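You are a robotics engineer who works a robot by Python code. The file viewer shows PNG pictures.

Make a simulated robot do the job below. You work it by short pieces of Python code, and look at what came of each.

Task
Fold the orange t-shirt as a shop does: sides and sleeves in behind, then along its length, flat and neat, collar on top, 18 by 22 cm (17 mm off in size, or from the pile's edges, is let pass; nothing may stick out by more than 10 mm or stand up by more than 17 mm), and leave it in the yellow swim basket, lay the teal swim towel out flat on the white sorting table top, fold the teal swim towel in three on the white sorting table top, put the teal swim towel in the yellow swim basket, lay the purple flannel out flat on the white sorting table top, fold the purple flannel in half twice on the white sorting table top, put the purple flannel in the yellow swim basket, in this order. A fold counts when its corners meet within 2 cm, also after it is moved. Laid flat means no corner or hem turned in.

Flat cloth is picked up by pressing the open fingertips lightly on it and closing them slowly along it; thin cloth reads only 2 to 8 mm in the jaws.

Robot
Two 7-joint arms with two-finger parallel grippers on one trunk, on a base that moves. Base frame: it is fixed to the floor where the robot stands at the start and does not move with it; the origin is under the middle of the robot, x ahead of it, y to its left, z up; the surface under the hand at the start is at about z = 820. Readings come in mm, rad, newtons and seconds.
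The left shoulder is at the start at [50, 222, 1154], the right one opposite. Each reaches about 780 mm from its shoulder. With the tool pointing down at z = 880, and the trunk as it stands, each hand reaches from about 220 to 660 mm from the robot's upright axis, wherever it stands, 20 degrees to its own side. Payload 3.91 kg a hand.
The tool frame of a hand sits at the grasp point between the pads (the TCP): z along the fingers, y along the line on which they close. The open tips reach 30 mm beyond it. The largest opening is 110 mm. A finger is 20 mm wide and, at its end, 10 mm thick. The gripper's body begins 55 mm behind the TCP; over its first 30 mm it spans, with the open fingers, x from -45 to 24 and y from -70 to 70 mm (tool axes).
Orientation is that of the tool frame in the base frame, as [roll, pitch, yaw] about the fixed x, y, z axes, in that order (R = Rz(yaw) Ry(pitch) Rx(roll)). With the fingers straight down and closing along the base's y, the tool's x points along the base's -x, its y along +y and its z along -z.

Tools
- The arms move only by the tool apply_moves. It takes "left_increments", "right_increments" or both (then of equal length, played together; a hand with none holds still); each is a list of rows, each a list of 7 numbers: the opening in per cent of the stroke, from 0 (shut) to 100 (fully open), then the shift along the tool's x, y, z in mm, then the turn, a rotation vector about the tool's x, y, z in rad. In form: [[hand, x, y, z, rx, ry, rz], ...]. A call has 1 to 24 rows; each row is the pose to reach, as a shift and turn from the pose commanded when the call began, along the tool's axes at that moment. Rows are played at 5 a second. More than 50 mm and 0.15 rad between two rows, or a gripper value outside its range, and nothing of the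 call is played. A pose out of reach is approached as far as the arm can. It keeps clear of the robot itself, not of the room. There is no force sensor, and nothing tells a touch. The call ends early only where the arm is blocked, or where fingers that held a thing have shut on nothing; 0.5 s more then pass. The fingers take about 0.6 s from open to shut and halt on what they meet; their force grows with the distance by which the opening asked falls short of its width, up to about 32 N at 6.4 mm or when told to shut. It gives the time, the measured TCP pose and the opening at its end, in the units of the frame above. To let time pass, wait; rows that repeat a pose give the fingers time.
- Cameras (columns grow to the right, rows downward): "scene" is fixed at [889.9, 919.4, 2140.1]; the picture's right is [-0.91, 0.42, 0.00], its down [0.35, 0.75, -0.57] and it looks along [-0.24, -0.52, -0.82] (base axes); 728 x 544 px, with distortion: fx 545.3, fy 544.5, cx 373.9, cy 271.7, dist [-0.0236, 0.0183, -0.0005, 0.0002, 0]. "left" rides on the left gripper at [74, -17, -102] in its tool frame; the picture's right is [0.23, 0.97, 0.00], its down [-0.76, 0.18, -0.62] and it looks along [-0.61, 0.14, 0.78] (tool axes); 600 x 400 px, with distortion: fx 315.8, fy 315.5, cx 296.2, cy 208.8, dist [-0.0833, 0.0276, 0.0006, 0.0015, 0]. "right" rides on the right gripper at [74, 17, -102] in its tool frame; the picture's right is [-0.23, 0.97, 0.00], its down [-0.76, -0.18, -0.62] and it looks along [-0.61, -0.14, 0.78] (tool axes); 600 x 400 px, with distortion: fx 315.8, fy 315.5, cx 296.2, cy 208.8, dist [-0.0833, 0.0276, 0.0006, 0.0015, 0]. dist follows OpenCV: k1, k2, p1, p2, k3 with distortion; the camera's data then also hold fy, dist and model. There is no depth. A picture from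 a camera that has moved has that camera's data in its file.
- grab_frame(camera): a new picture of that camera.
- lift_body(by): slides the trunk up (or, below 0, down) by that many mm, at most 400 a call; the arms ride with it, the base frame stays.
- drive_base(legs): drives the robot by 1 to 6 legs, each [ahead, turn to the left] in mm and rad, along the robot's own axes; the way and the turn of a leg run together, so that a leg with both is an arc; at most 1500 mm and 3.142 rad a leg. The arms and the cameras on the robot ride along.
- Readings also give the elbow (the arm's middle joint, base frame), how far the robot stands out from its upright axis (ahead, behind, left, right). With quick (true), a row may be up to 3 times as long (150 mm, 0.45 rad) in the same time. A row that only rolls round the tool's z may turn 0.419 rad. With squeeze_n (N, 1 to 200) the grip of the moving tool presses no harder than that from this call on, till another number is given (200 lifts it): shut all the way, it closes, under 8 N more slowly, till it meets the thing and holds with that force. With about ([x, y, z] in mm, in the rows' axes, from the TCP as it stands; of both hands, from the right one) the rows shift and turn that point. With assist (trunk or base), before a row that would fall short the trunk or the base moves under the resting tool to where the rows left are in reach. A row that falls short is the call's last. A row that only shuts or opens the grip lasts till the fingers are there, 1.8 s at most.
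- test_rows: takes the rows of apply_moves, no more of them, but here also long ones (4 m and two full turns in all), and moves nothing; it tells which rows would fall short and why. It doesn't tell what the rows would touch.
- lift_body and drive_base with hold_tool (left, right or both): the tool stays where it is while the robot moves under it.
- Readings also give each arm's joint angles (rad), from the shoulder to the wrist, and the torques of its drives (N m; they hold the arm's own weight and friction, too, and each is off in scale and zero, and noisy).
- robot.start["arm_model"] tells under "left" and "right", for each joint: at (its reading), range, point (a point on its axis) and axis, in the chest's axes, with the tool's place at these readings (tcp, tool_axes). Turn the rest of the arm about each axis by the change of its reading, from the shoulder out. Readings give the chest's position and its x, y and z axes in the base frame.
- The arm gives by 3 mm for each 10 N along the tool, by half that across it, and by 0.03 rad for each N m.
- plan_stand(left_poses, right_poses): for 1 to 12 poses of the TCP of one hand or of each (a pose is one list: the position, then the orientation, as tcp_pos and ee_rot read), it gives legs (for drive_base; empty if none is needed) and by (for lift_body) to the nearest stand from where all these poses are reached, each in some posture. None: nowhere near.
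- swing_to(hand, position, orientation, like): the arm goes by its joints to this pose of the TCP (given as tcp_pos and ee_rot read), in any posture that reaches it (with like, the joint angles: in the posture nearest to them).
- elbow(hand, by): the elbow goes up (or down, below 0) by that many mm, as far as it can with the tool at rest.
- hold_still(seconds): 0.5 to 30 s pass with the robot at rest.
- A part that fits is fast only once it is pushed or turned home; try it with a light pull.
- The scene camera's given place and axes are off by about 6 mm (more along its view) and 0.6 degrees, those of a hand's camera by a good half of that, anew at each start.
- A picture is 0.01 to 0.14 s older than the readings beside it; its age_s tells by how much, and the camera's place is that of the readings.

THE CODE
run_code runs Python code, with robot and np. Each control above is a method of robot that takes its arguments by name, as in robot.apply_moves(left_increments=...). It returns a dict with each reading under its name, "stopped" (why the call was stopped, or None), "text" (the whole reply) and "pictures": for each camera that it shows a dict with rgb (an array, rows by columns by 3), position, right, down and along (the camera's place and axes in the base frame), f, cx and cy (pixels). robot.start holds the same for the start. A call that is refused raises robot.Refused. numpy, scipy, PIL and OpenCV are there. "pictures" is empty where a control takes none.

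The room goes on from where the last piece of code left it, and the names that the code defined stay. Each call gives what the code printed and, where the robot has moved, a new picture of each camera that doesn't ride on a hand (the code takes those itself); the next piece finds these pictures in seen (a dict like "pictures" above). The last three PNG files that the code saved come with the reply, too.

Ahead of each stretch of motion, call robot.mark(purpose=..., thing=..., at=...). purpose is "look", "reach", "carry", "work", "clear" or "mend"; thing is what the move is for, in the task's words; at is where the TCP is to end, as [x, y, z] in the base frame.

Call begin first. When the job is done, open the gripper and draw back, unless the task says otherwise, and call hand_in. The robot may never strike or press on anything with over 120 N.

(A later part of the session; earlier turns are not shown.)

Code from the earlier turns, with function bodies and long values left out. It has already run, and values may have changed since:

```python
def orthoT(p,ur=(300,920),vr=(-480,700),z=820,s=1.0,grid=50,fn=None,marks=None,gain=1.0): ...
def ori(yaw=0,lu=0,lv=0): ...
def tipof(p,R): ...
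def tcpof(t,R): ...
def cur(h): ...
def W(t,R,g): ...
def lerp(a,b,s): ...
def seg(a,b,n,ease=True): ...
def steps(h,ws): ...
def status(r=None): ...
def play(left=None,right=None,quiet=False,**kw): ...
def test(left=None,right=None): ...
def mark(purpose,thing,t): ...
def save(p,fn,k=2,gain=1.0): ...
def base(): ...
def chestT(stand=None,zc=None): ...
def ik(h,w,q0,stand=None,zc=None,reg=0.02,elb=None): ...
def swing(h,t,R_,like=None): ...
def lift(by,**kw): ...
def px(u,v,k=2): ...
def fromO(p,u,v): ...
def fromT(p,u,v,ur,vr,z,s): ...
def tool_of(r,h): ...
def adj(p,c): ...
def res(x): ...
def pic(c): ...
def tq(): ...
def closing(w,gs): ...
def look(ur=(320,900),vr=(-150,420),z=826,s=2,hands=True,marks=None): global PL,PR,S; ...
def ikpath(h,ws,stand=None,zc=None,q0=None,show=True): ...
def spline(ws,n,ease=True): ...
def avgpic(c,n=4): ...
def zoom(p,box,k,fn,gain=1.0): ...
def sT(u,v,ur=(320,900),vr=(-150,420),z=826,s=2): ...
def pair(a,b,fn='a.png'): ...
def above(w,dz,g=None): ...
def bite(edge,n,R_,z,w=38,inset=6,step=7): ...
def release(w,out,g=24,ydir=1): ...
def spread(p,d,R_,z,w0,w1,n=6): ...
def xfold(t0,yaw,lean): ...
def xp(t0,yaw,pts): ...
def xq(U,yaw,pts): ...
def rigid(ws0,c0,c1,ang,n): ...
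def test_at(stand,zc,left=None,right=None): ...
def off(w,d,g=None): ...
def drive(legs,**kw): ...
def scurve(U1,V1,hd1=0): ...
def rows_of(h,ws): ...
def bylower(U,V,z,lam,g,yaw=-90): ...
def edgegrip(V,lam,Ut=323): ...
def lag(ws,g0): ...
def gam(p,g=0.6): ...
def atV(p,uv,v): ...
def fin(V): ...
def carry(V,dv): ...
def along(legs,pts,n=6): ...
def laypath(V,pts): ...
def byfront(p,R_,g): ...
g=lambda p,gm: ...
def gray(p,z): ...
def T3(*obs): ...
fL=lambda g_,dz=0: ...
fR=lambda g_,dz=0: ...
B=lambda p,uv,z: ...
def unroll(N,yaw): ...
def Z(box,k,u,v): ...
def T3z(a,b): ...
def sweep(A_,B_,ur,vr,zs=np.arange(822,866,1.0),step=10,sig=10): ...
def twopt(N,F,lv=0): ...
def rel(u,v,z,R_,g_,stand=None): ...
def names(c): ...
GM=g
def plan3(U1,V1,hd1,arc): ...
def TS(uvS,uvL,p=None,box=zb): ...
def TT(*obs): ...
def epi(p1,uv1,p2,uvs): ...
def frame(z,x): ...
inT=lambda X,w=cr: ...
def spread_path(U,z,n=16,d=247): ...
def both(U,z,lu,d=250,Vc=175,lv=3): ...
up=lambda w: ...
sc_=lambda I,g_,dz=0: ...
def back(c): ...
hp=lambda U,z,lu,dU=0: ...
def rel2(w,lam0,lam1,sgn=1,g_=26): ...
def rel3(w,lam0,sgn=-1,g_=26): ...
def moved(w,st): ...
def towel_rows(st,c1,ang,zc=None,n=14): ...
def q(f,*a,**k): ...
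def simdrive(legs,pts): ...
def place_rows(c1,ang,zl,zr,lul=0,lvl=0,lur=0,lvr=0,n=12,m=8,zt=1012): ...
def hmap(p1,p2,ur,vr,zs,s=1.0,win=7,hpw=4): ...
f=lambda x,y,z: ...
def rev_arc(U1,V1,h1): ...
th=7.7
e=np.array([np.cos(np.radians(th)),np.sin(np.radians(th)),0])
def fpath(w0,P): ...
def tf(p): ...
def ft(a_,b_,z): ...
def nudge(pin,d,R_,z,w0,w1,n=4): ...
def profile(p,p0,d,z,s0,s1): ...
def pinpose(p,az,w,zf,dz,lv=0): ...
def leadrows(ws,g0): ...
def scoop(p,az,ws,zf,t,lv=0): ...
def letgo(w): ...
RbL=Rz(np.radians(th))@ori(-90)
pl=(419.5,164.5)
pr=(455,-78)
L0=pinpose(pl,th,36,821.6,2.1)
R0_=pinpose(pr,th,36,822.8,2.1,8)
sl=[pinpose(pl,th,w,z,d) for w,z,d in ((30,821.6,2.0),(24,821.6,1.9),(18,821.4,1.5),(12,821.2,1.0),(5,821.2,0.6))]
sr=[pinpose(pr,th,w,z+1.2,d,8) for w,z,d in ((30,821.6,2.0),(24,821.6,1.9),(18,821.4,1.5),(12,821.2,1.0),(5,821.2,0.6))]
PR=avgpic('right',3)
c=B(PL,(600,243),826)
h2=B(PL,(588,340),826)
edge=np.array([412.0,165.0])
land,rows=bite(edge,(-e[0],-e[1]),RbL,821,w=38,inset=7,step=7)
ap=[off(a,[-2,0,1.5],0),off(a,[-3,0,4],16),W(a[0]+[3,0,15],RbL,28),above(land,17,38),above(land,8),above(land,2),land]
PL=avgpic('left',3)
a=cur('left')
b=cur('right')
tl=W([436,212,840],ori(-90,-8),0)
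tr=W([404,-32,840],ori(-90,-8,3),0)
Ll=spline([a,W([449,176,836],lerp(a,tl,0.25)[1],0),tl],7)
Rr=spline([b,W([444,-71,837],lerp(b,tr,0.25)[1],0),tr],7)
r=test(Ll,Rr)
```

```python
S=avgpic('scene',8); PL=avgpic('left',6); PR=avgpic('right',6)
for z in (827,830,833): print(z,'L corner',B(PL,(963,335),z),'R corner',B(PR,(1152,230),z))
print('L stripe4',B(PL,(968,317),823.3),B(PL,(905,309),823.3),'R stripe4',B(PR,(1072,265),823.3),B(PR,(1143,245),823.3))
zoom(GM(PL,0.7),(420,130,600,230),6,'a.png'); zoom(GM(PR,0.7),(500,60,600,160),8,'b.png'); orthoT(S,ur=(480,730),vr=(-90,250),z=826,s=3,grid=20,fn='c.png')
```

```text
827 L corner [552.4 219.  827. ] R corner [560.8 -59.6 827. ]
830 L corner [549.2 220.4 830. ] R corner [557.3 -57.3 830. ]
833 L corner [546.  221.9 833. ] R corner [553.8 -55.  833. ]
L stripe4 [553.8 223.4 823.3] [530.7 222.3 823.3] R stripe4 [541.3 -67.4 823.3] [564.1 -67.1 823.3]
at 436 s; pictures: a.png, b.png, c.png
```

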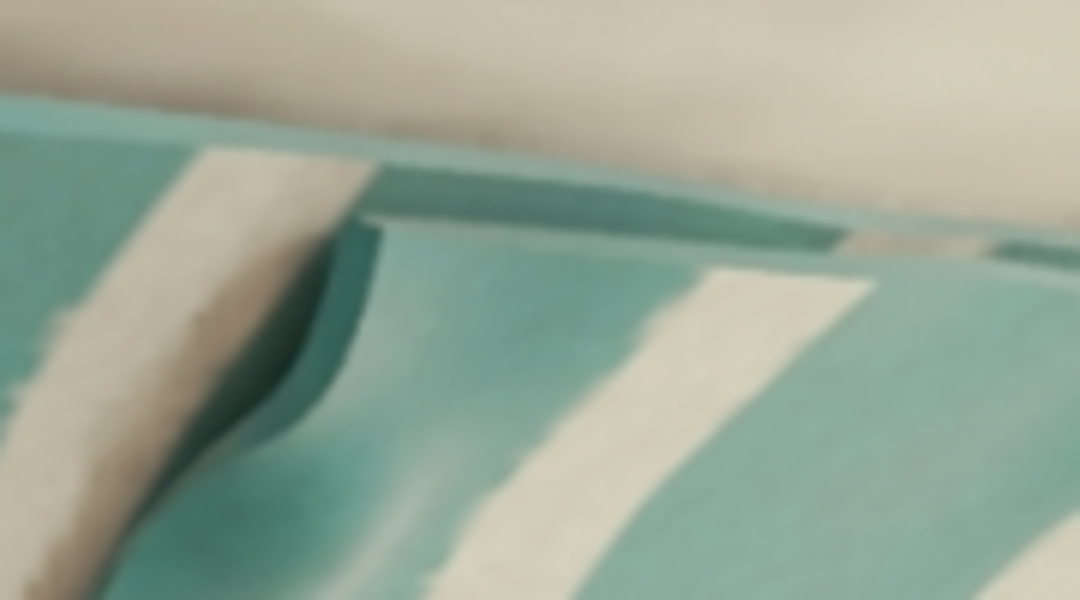

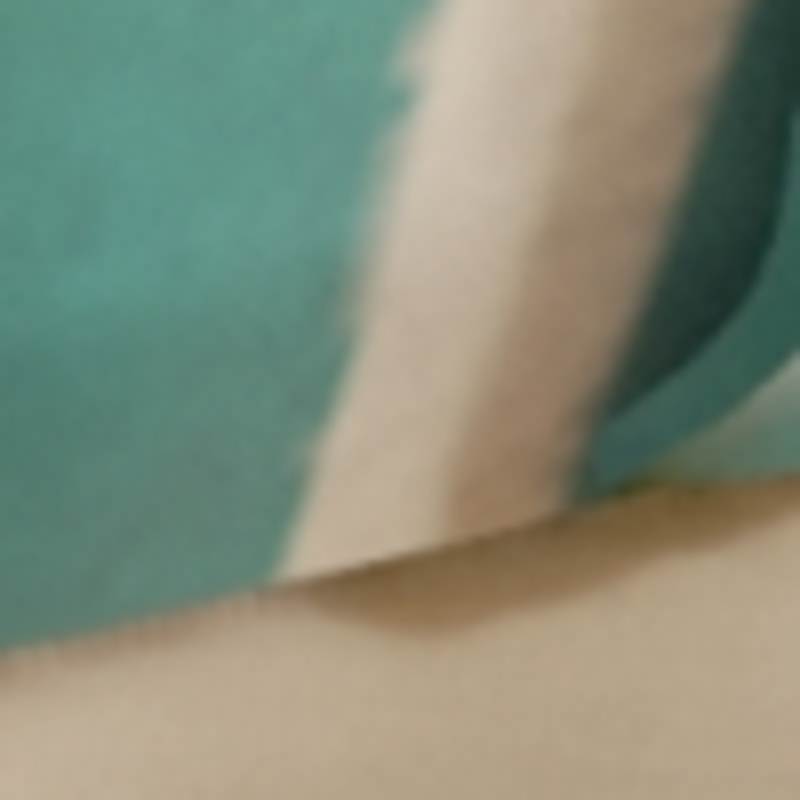

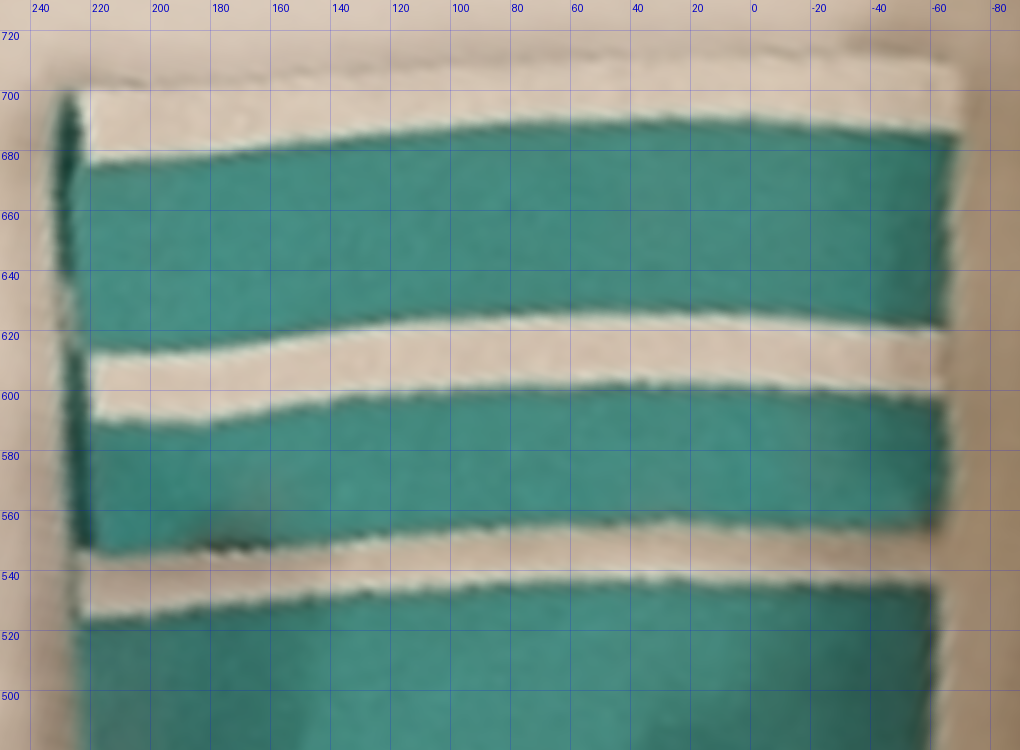

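```python
r=drive([[-205,0]])
a=cur('left'); b=cur('right'); print(a[0],b[0])
tl=W([199,213,840],ori(-90,6),0); tr=W([157,-31,840],ori(-90,12,0),0)
Ll=seg(a,tl,5); Rr=seg(b,tr,5)
r=test(Ll,Rr)
if 'every row' in r['text']: play(Ll,Rr)
look(ur=(200,560),vr=(-130,300),z=826,s=2.5)
```

```text
base [-44.5  90.2  -0.2] None
[227.10122022 211.87697161 840.59187672] [196.62024054 -32.19415369 840.05529541]
every row is in reach
left tip [200.2 212.7 839.8] err [ 1.2 -0.3 -0.2] rot err 0.007 w 4.1 q [ 1.47  0.68 -2.06  2.29  1.24 -1.21  0.11] elbow [ 244.  482. 1164.]
right tip [158.5 -31.8 839.6] err [ 1.5 -0.8 -0.4] rot err 0.007 w 4.1 q [ 1.17  0.72 -1.8   2.33 -1.92  1.42  0.09] elbow [ 220. -317. 1102.]
t 440.4 chest [ -46.   86. 1199.] stopped None
at 440 s; pictures: scene, b.png, c.png, a.png
```

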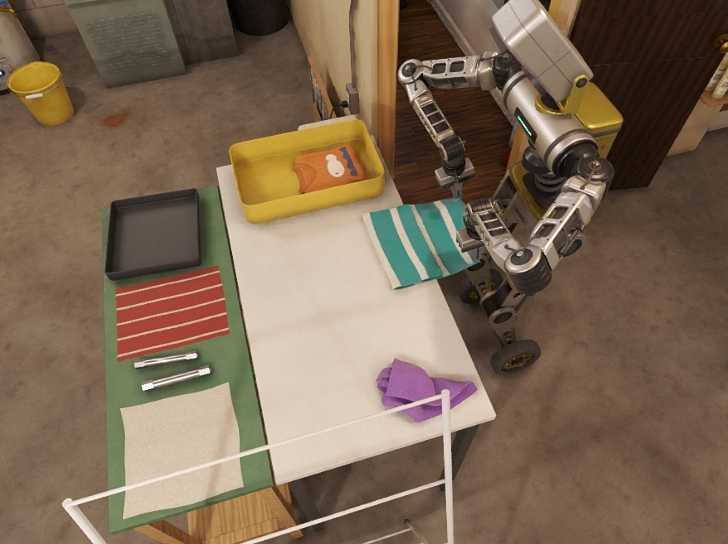

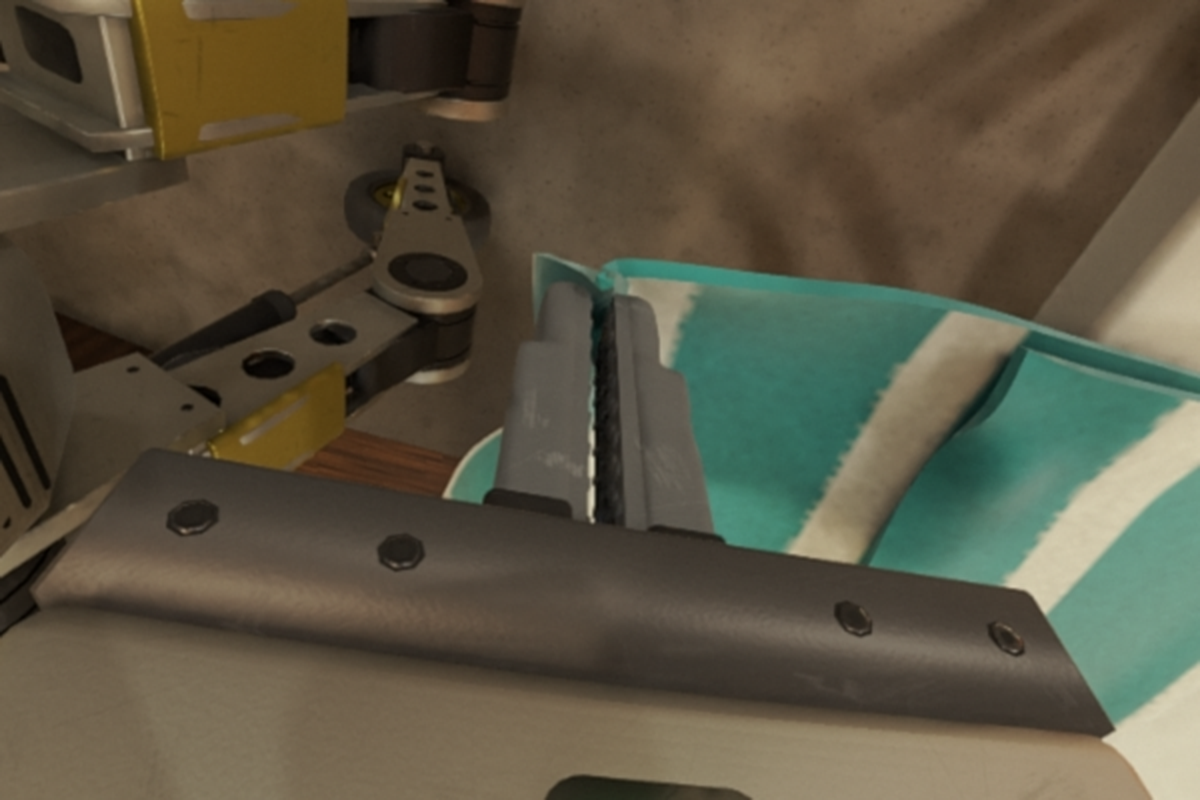

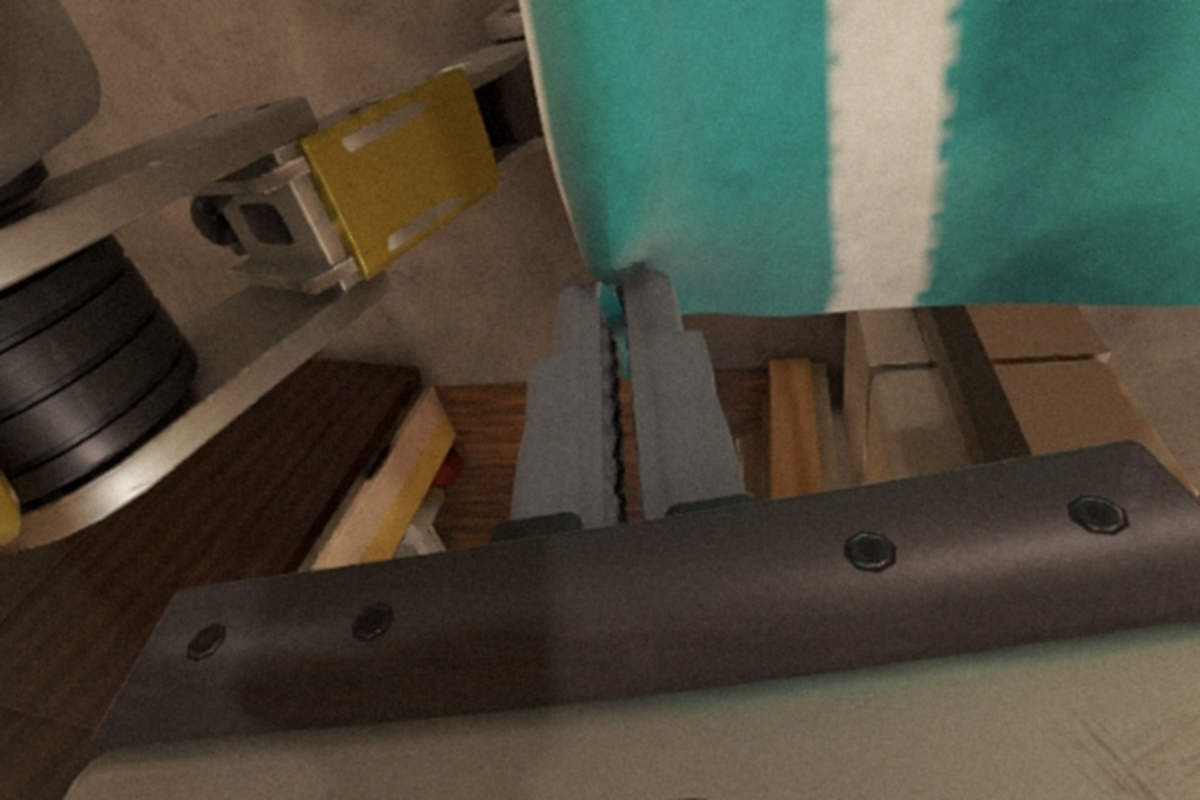

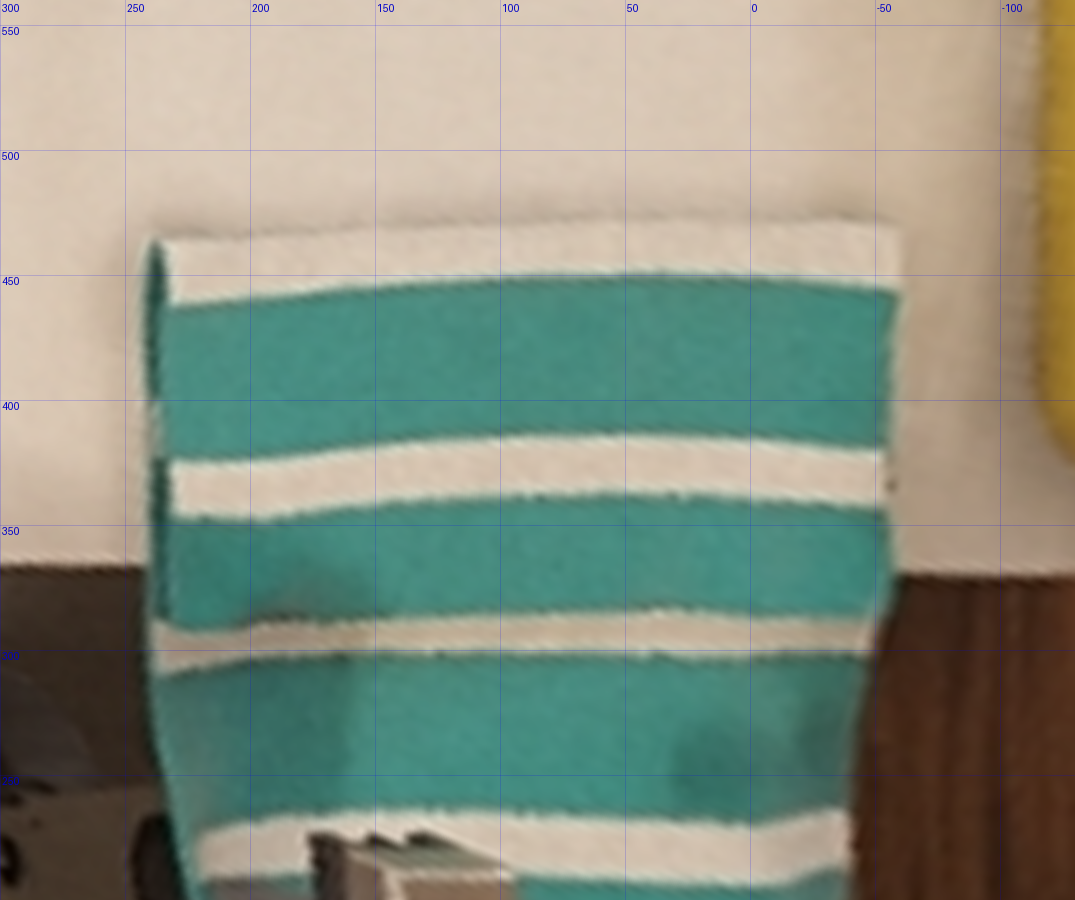

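```python
def over(w0,F,r,v1,lu1,n=13,end=(14,846)):
    ws=[w0]
    for ang,k,f in ((140,0.96,0.25),(95,0.9,0.55),(50,0.88,0.8)):
        ws.append(W([F+k*r*np.cos(np.radians(ang)),w0[0][1]*(1-f)+v1*f,828+k*r*np.sin(np.radians(ang))],lerp(w0,W(w0[0],ori(-90,lu1),0),f)[1],0))
    ws.append(W([F+r-end[0]-12,v1,end[1]],ori(-90,lu1),0))
    return spline(ws,n)
Ll=over(cur('left'),310,116,215,26); Rr=over(cur('right'),310,145,-26,26)
print(Ll[-1][0],Rr[-1][0],steps('left',Ll),steps('right',Rr),[round(np.linalg.norm(x[0]-y[0])) for x,y in zip(Ll,Rr)])
r=test(Ll+[off(Ll[-1],[15,0,-10])],Rr+[off(Rr[-1],[15,0,-10])])
if 'every row' in r['text']:
    mark('work','teal swim towel',(425,95,836)); play(Ll,Rr)
    look(ur=(250,520),vr=(-130,300),z=830,s=2.5)
```

```text
[400. 215. 846.] [429. -26. 846.] (np.float64(31.713279037208565), 0.03465070119739627) (np.float64(39.97981918767453), 0.02529421612496269) [247, 246, 245, 245, 244, 244, 244, 243, 243, 243, 243, 243, 243]
every row is in reach
left tip [402.4 215.4 845. ] err [ 2.4  0.4 -1. ] rot err 0.003 w 4.1 q [ 1.4   0.32 -1.84  1.05  1.89 -1.55 -0.88] elbow [ 287.  383. 1145.]
right tip [429.8 -26.8 844.4] err [ 0.8 -0.8 -1.6] rot err 0.003 w 3.7 q [ 1.29  0.18 -1.61  0.78 -1.44  1.69 -0.98] elbow [ 288. -171. 1118.]
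t 444.1 chest [ -46.   86. 1200.] stopped None
at 444 s; pictures: scene, b.png, c.png, a.png
```

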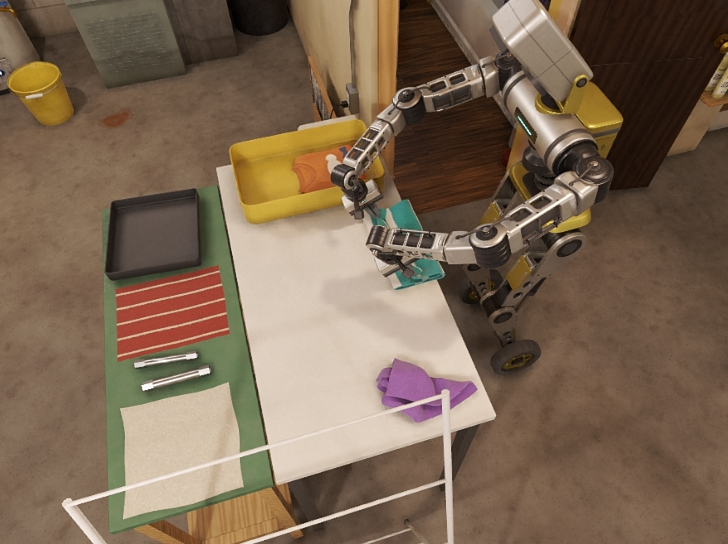

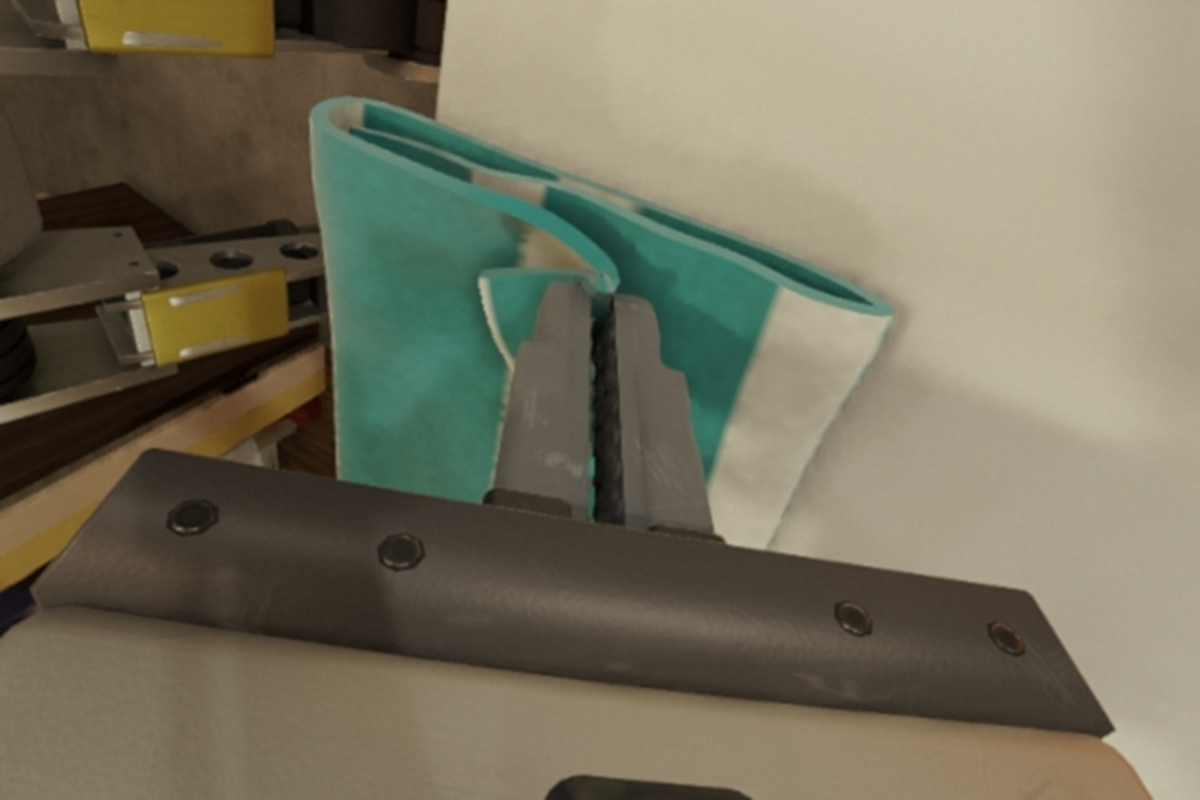

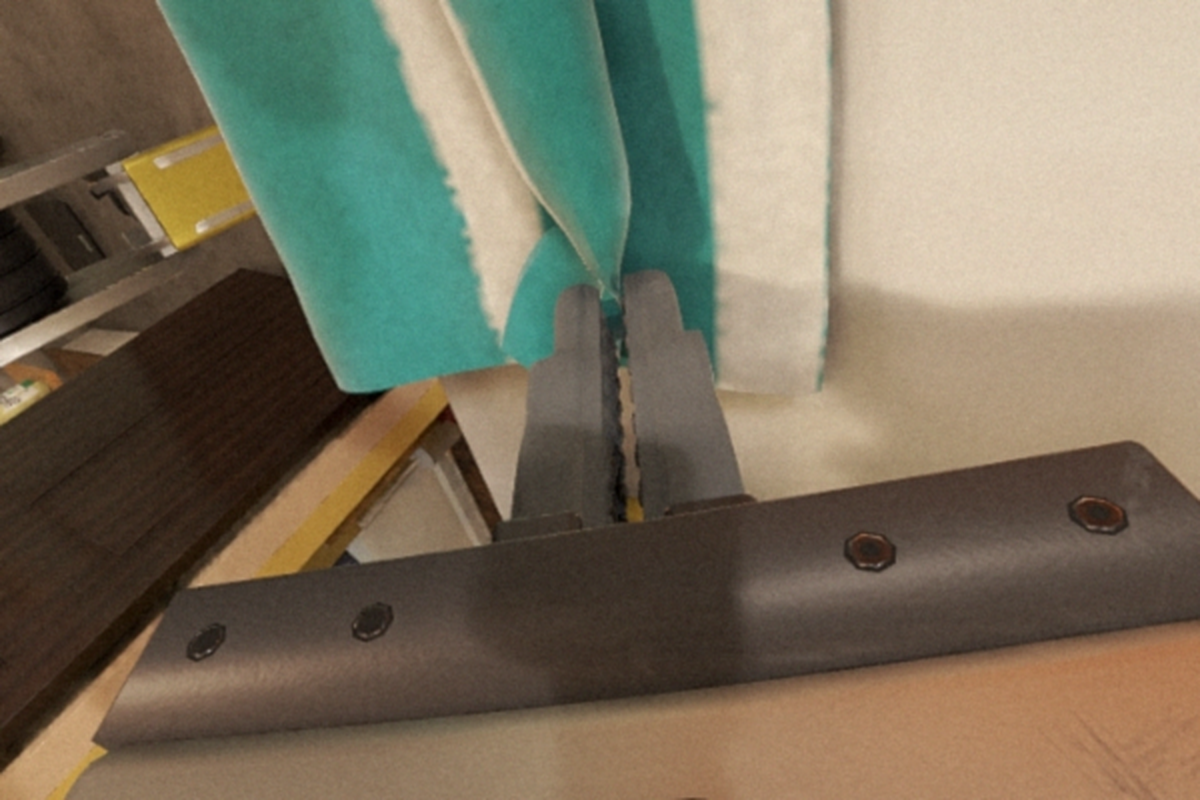

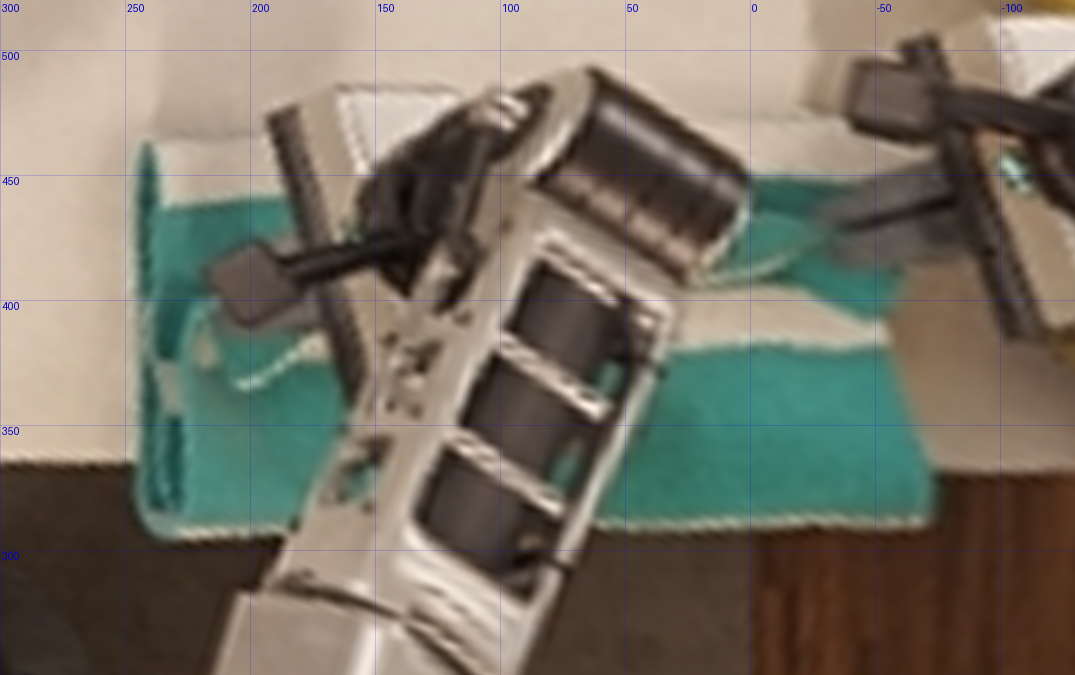

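```python
for z in (834,838,842): print(z,'L stripe5 near',B(PL,(523,240),z),'R stripe5 near',B(PR,(497,325),z),B(PR,(385,20),z))
print('first fold',B(PL,(892,313),826),B(PL,(770,545),826),B(PR,(823,380),826),B(PR,(832,20),826))
print('2nd fold',B(PL,(310,125),832),B(PR,(340,385),832),B(PR,(160,5),832),'inner corner',B(PL,(350,131),828),'table edge',B(PL,(438,110),820),B(PR,(445,400),820))
print('L edges: bottom',B(PL,(640,200),822),'top',B(PL,(480,190),838),B(PL,(400,155),838),' R top edge',B(PR,(440,377),836),'R first fold end',B(PR,(770,393),828))
```

```text
834 L stripe5 near [373.8 223.7 834. ] R stripe5 near [383.  -39.2 834. ] [382.9  41.6 834. ]
838 L stripe5 near [375.8 225.6 838. ] R stripe5 near [386.7 -36.5 838. ] [386.6  41.7 838. ]
842 L stripe5 near [377.8 227.6 842. ] R stripe5 near [390.4 -33.7 842. ] [390.3  41.9 842. ]
first fold [463.8 240.3 826. ] [467.9 161.2 826. ] [473.1 -55.7 826. ] [475.5  24.9 826. ]
2nd fold [298. 230. 832.] [289.7 -73.6 832. ] [305.2  59.4 832. ] inner corner [309.5 231.2 828. ] table edge [333.5 243.2 820. ] [330.5 -85.7 820. ]
L edges: bottom [397.8 240.8 822. ] top [361.4 233.7 838. ] [335.9 234.3 838. ]  R top edge [352.5 -60.1 836. ] R first fold end [459.9 -60.  828. ]
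at 444 s; pictures: none, as the robot has not moved
```

```python
a=cur('left'); b=cur('right')
tl=W([400,219,837],ori(-90,30),0); tr=W([428,-26,837],ori(-90,27),0)
def letgo2(w,lu):
    t,R_,_=w
    return [W(t+[1,0,2],R_,14),W(t+[8,0,5],R_,20),W(t+[20,0,6],ori(-90,lu-5),20),W(t+[30,0,12],ori(-90,lu-11),20),W(t+[30,0,30],ori(-90,lu-17),20),W(t+[12,0,46],ori(-90,lu-23),20),W(t+[-14,0,48],ori(-90,0),20)]
Ll=seg(a,tl,3)+letgo2(tl,30); Rr=seg(b,tr,3)+letgo2(tr,27)
print(steps('left',Ll),steps('right',Rr)); r=test(Ll,Rr)
if 'every row' in r['text']:
    mark('clear','teal swim towel',(400,95,885)); play(Ll,Rr)
    look(ur=(250,520),vr=(-130,300),z=830,s=2.5)
```

```text
(np.float64(29.739326901607757), 0.12217304763960309) (np.float64(28.169080967294125), 0.10471975511965981)
every row is in reach
left tip [388.5 219.6 884.3] err [ 2.5  0.6 -0.7] rot err 0.009 w 20.0 q [ 1.62  0.6  -1.95  1.76  1.54 -1.21 -0.41] elbow [ 261.  459. 1205.]
right tip [415.5 -27.1 883.6] err [ 1.5 -1.1 -1.4] rot err 0.004 w 20.0 q [ 1.4   0.53 -1.65  1.6  -1.72  1.41 -0.48] elbow [ 267. -269. 1153.]
t 446.8 chest [ -46.   86. 1200.] stopped None
at 447 s; pictures: scene, b.png, c.png, a.png
```

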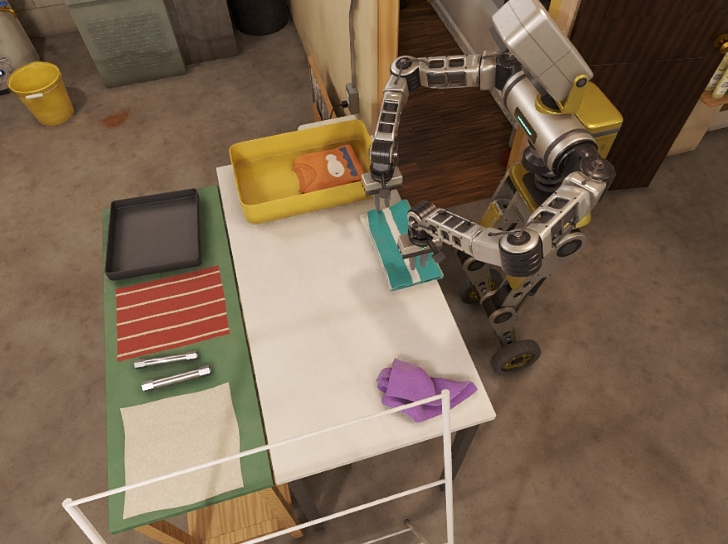

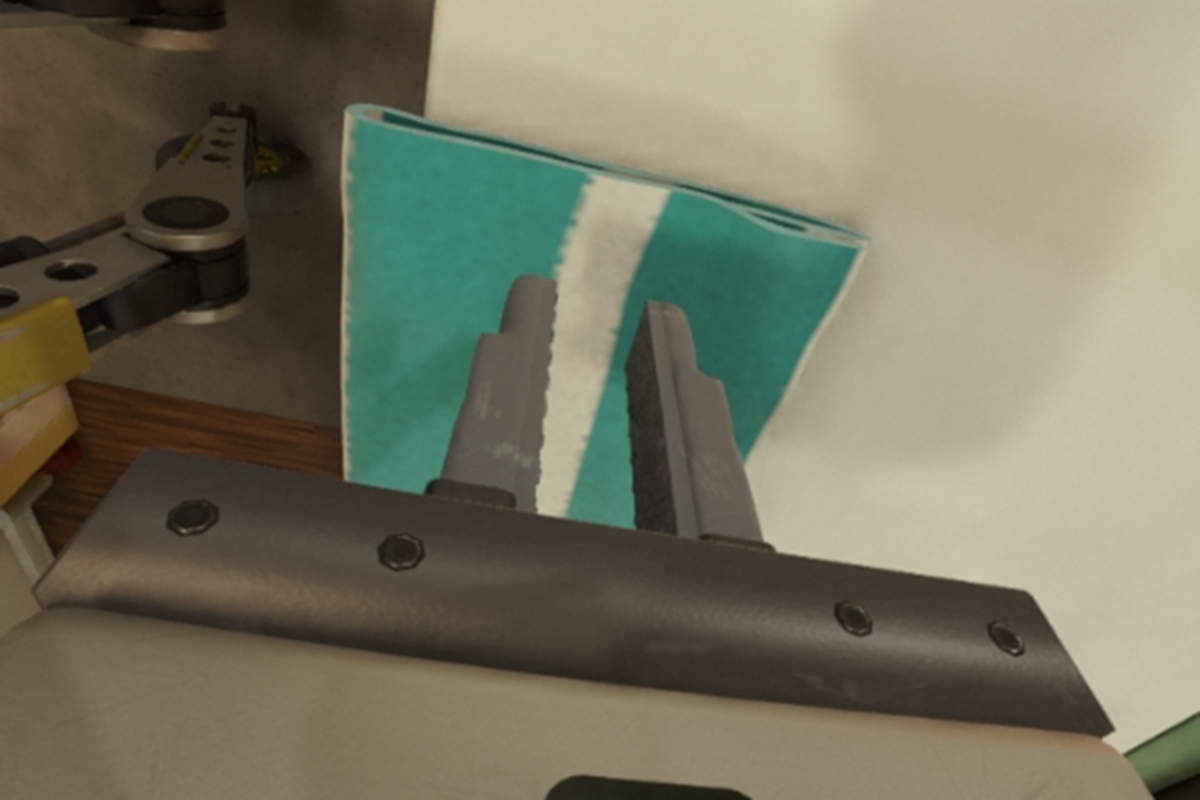

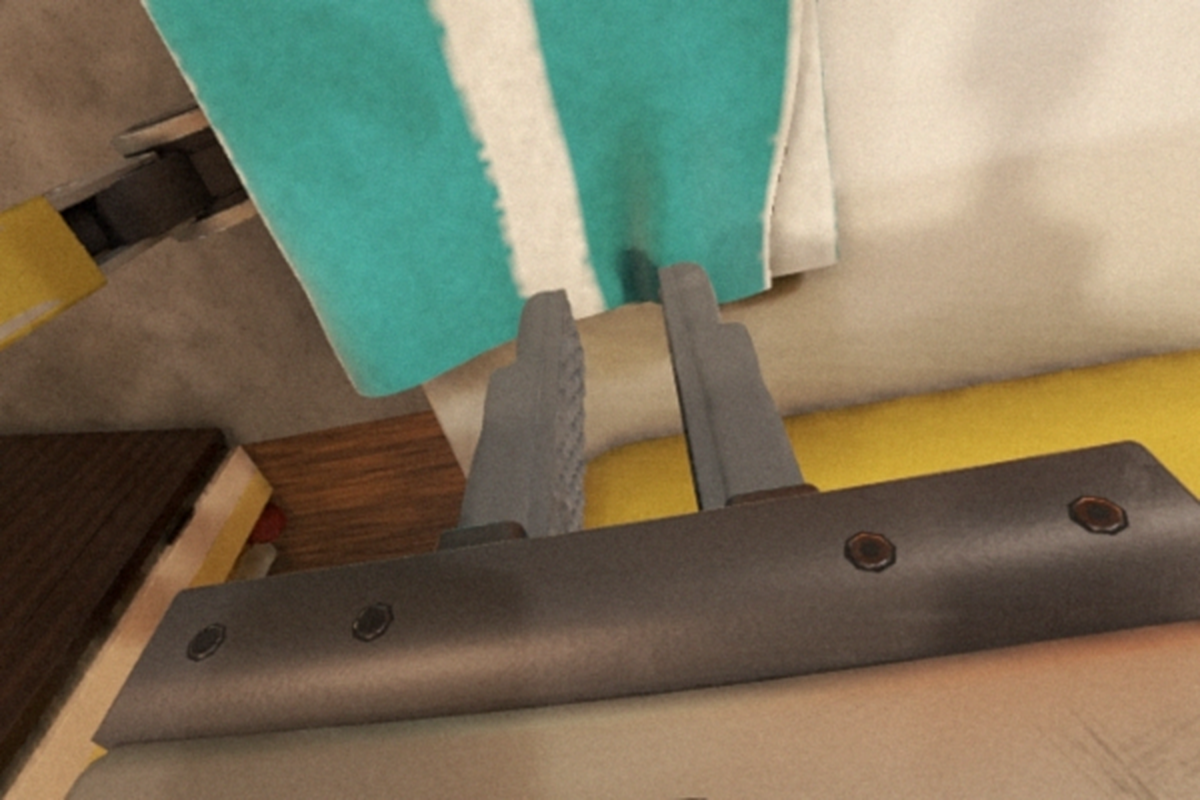

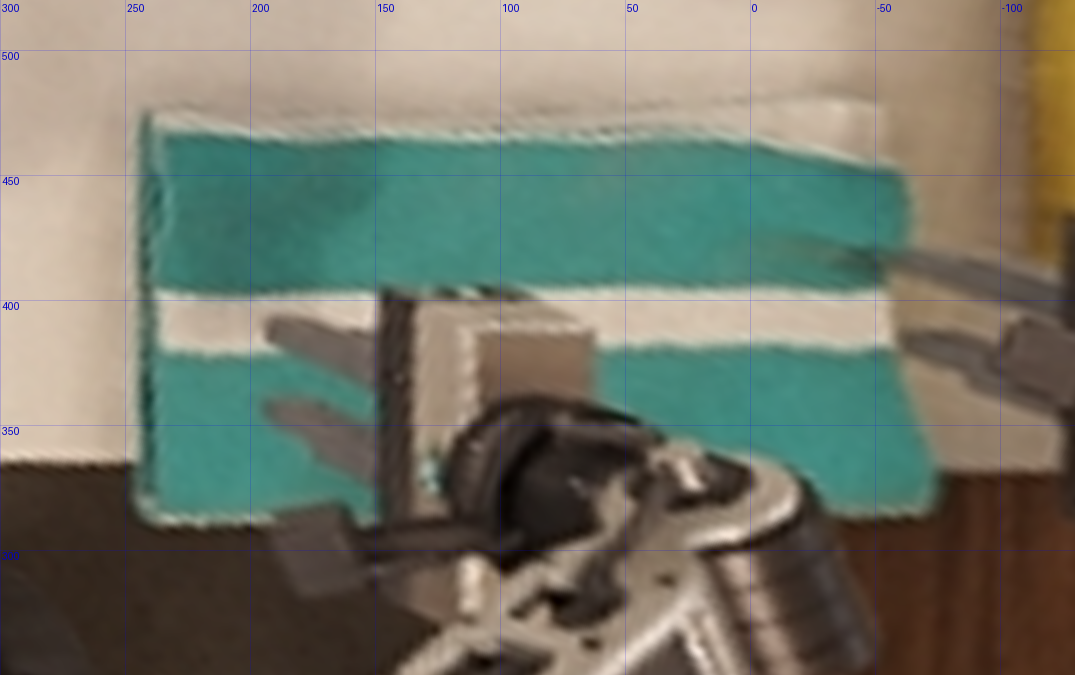

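```python
PL=avgpic('left',6); PR=avgpic('right',6); S=avgpic('scene',6)
for z in (832,836,840): print(z,'R top corner',B(PR,(770,288),z),'L top corner',B(PL,(868,245),z))
print('R first fold end',B(PR,(837,263),826),'R 2nd fold end',B(PR,(362,393),830),B(PR,(362,393),838),'L 2nd fold end',B(PL,(346,112),830))
orthoT(PL,ur=(280,500),vr=(130,270),z=831,s=4,grid=20,fn='a.png'); orthoT(PR,ur=(280,500),vr=(-100,40),z=831,s=4,grid=20,fn='b.png'); zoom(GM(PL,0.7),(160,40,450,140),4,'c.png')
```

```text
832 R top corner [461.  -57.7 832. ] L top corner [472.6 238.6 832. ]
836 R top corner [460.2 -55.4 836. ] L top corner [470.4 239.9 836. ]
840 R top corner [459.4 -53.1 840. ] L top corner [468.2 241.1 840. ]
R first fold end [484.1 -56.7 826. ] R 2nd fold end [313.3 -67.7 830. ] [318.3 -62.7 838. ] L 2nd fold end [311.4 240.1 830. ]
at 447 s; pictures: a.png, b.png, c.png
```

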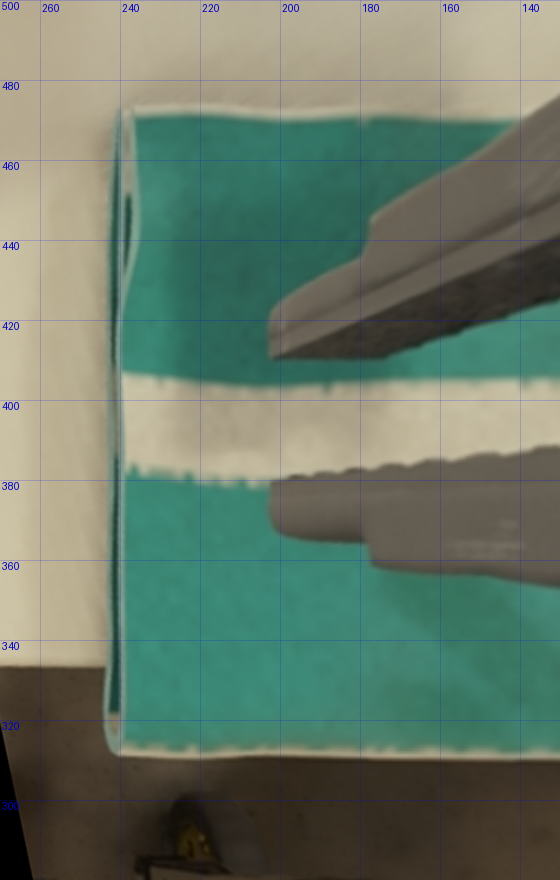

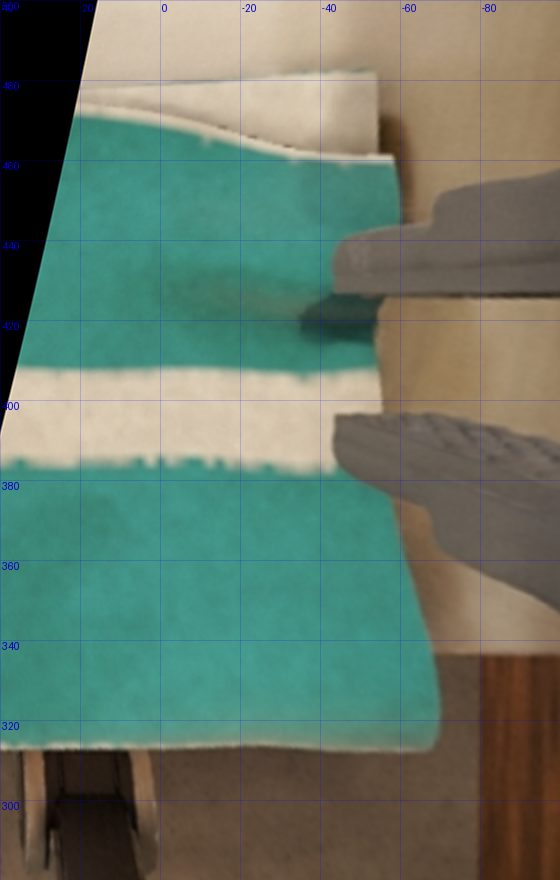

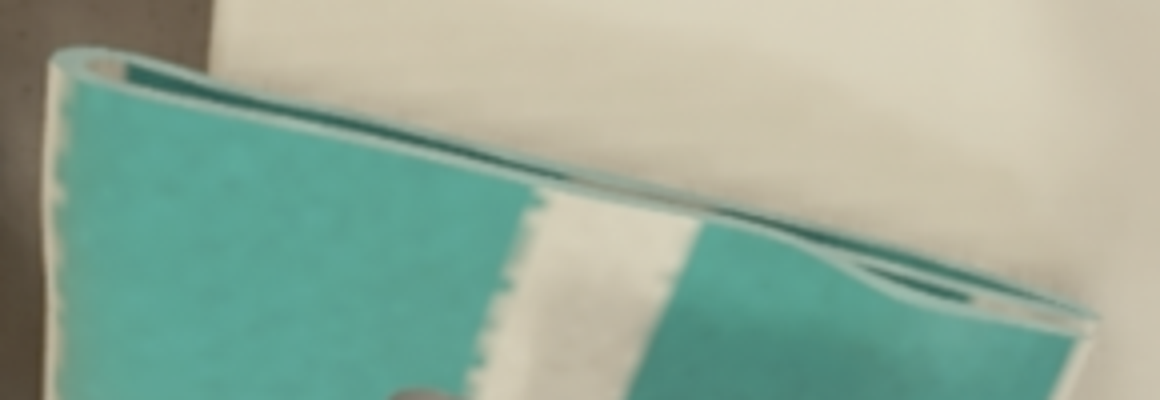

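```python
ra,rr=spread((404,-36),(1,0),ori(-90),828.5,33,52,5)
la=W([385,205,829],ori(-90),56)
a=cur('left'); b=cur('right')
Ll=spline([a,above(la,20),la],5); Rr=spline([b,above(ra,22),ra],5)
mark('work','teal swim towel',rr[-1][0]); play(Ll,Rr+rr)
PL=avgpic('left',3); PR=avgpic('right',3); save(GM(PL,0.7),'a.png'); save(GM(PR,0.7),'b.png')
```

```text
left tip [386.9 204.6 831. ] err [ 1.9 -0.4  2. ] rot err 0.004 w 56.2 q [ 1.5   0.51 -1.98  1.66  1.47 -1.14 -0.39] elbow [ 270.  439. 1173.]
right tip [430.3 -35.9 830.6] err [0.3 0.1 2.1] rot err 0.006 w 51.4 q [ 1.31  0.49 -1.68  1.45 -1.77  1.31 -0.57] elbow [ 266. -260. 1128.]
t 449.3 chest [ -47.   86. 1200.] stopped None
at 449 s; pictures: scene, a.png, b.png
```

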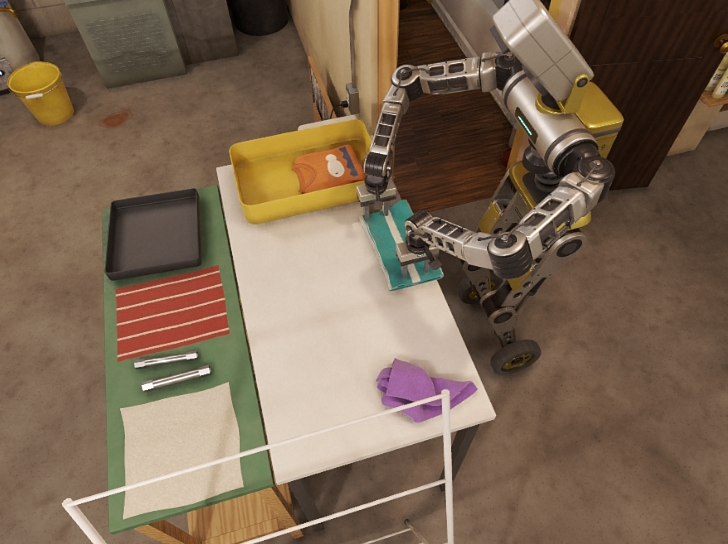

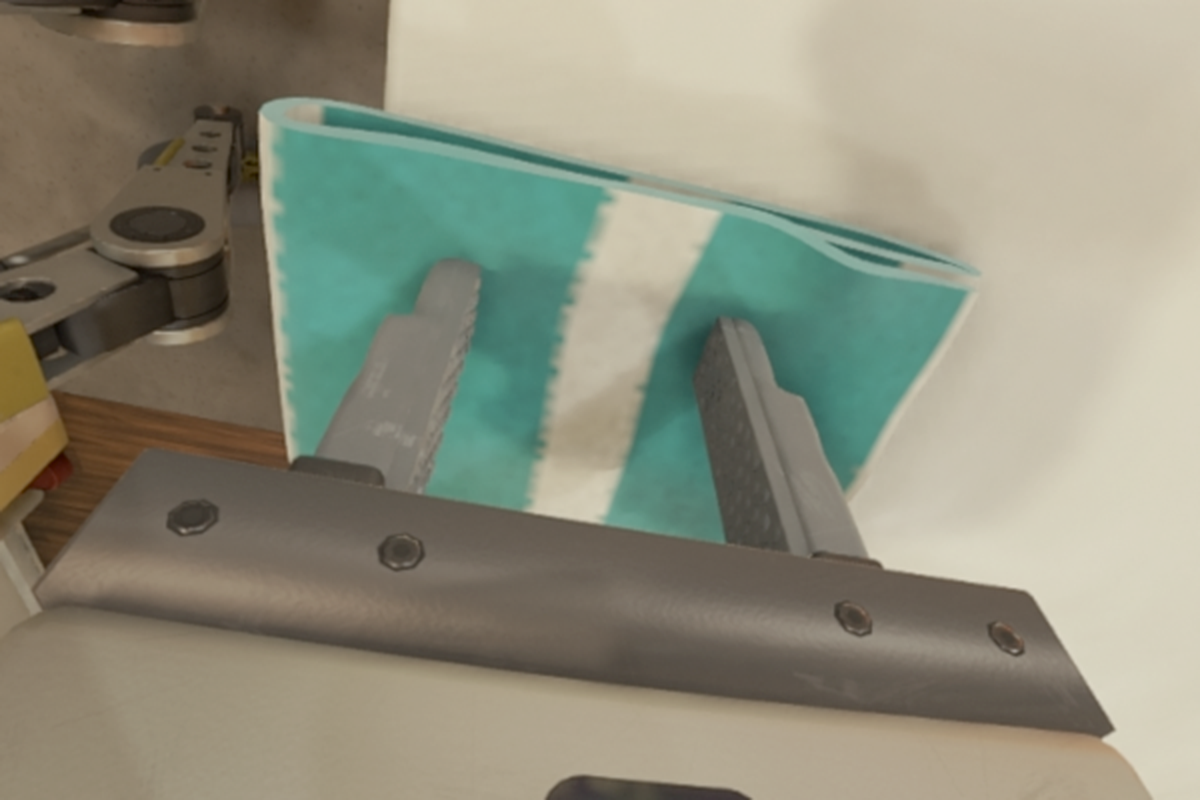

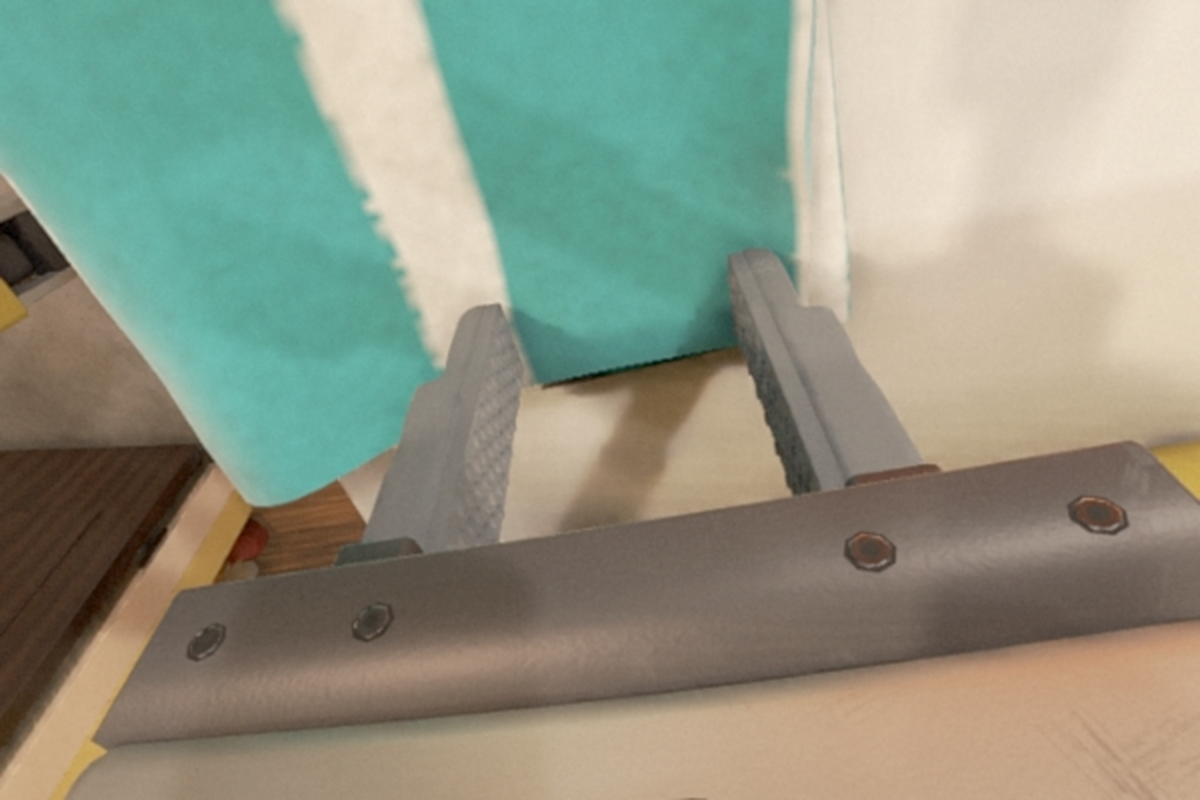

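```python
a=cur('left'); b=cur('right')
mark('work','teal swim towel',(396,85,830))
play(seg(a,off(a,[-12,0,0]),3),seg(b,off(b,[-14,0,0]),3))
PL=avgpic('left',3); PR=avgpic('right',3); save(GM(PL,0.7),'a.png'); save(GM(PR,0.7),'b.png')
```

```text
left tip [377.  204.6 830.9] err [ 4.  -0.4  1.9] rot err 0.005 w 56.2 q [ 1.51  0.52 -2.    1.7   1.44 -1.12 -0.35] elbow [ 270.  442. 1177.]
right tip [419.4 -36.  830.5] err [ 3.4 -0.   2. ] rot err 0.008 w 51.4 q [ 1.3   0.52 -1.69  1.52 -1.8   1.3  -0.53] elbow [ 262. -267. 1129.]
t 450.2 chest [ -47.   86. 1202.] stopped None
at 450 s; pictures: scene, a.png, b.png
```

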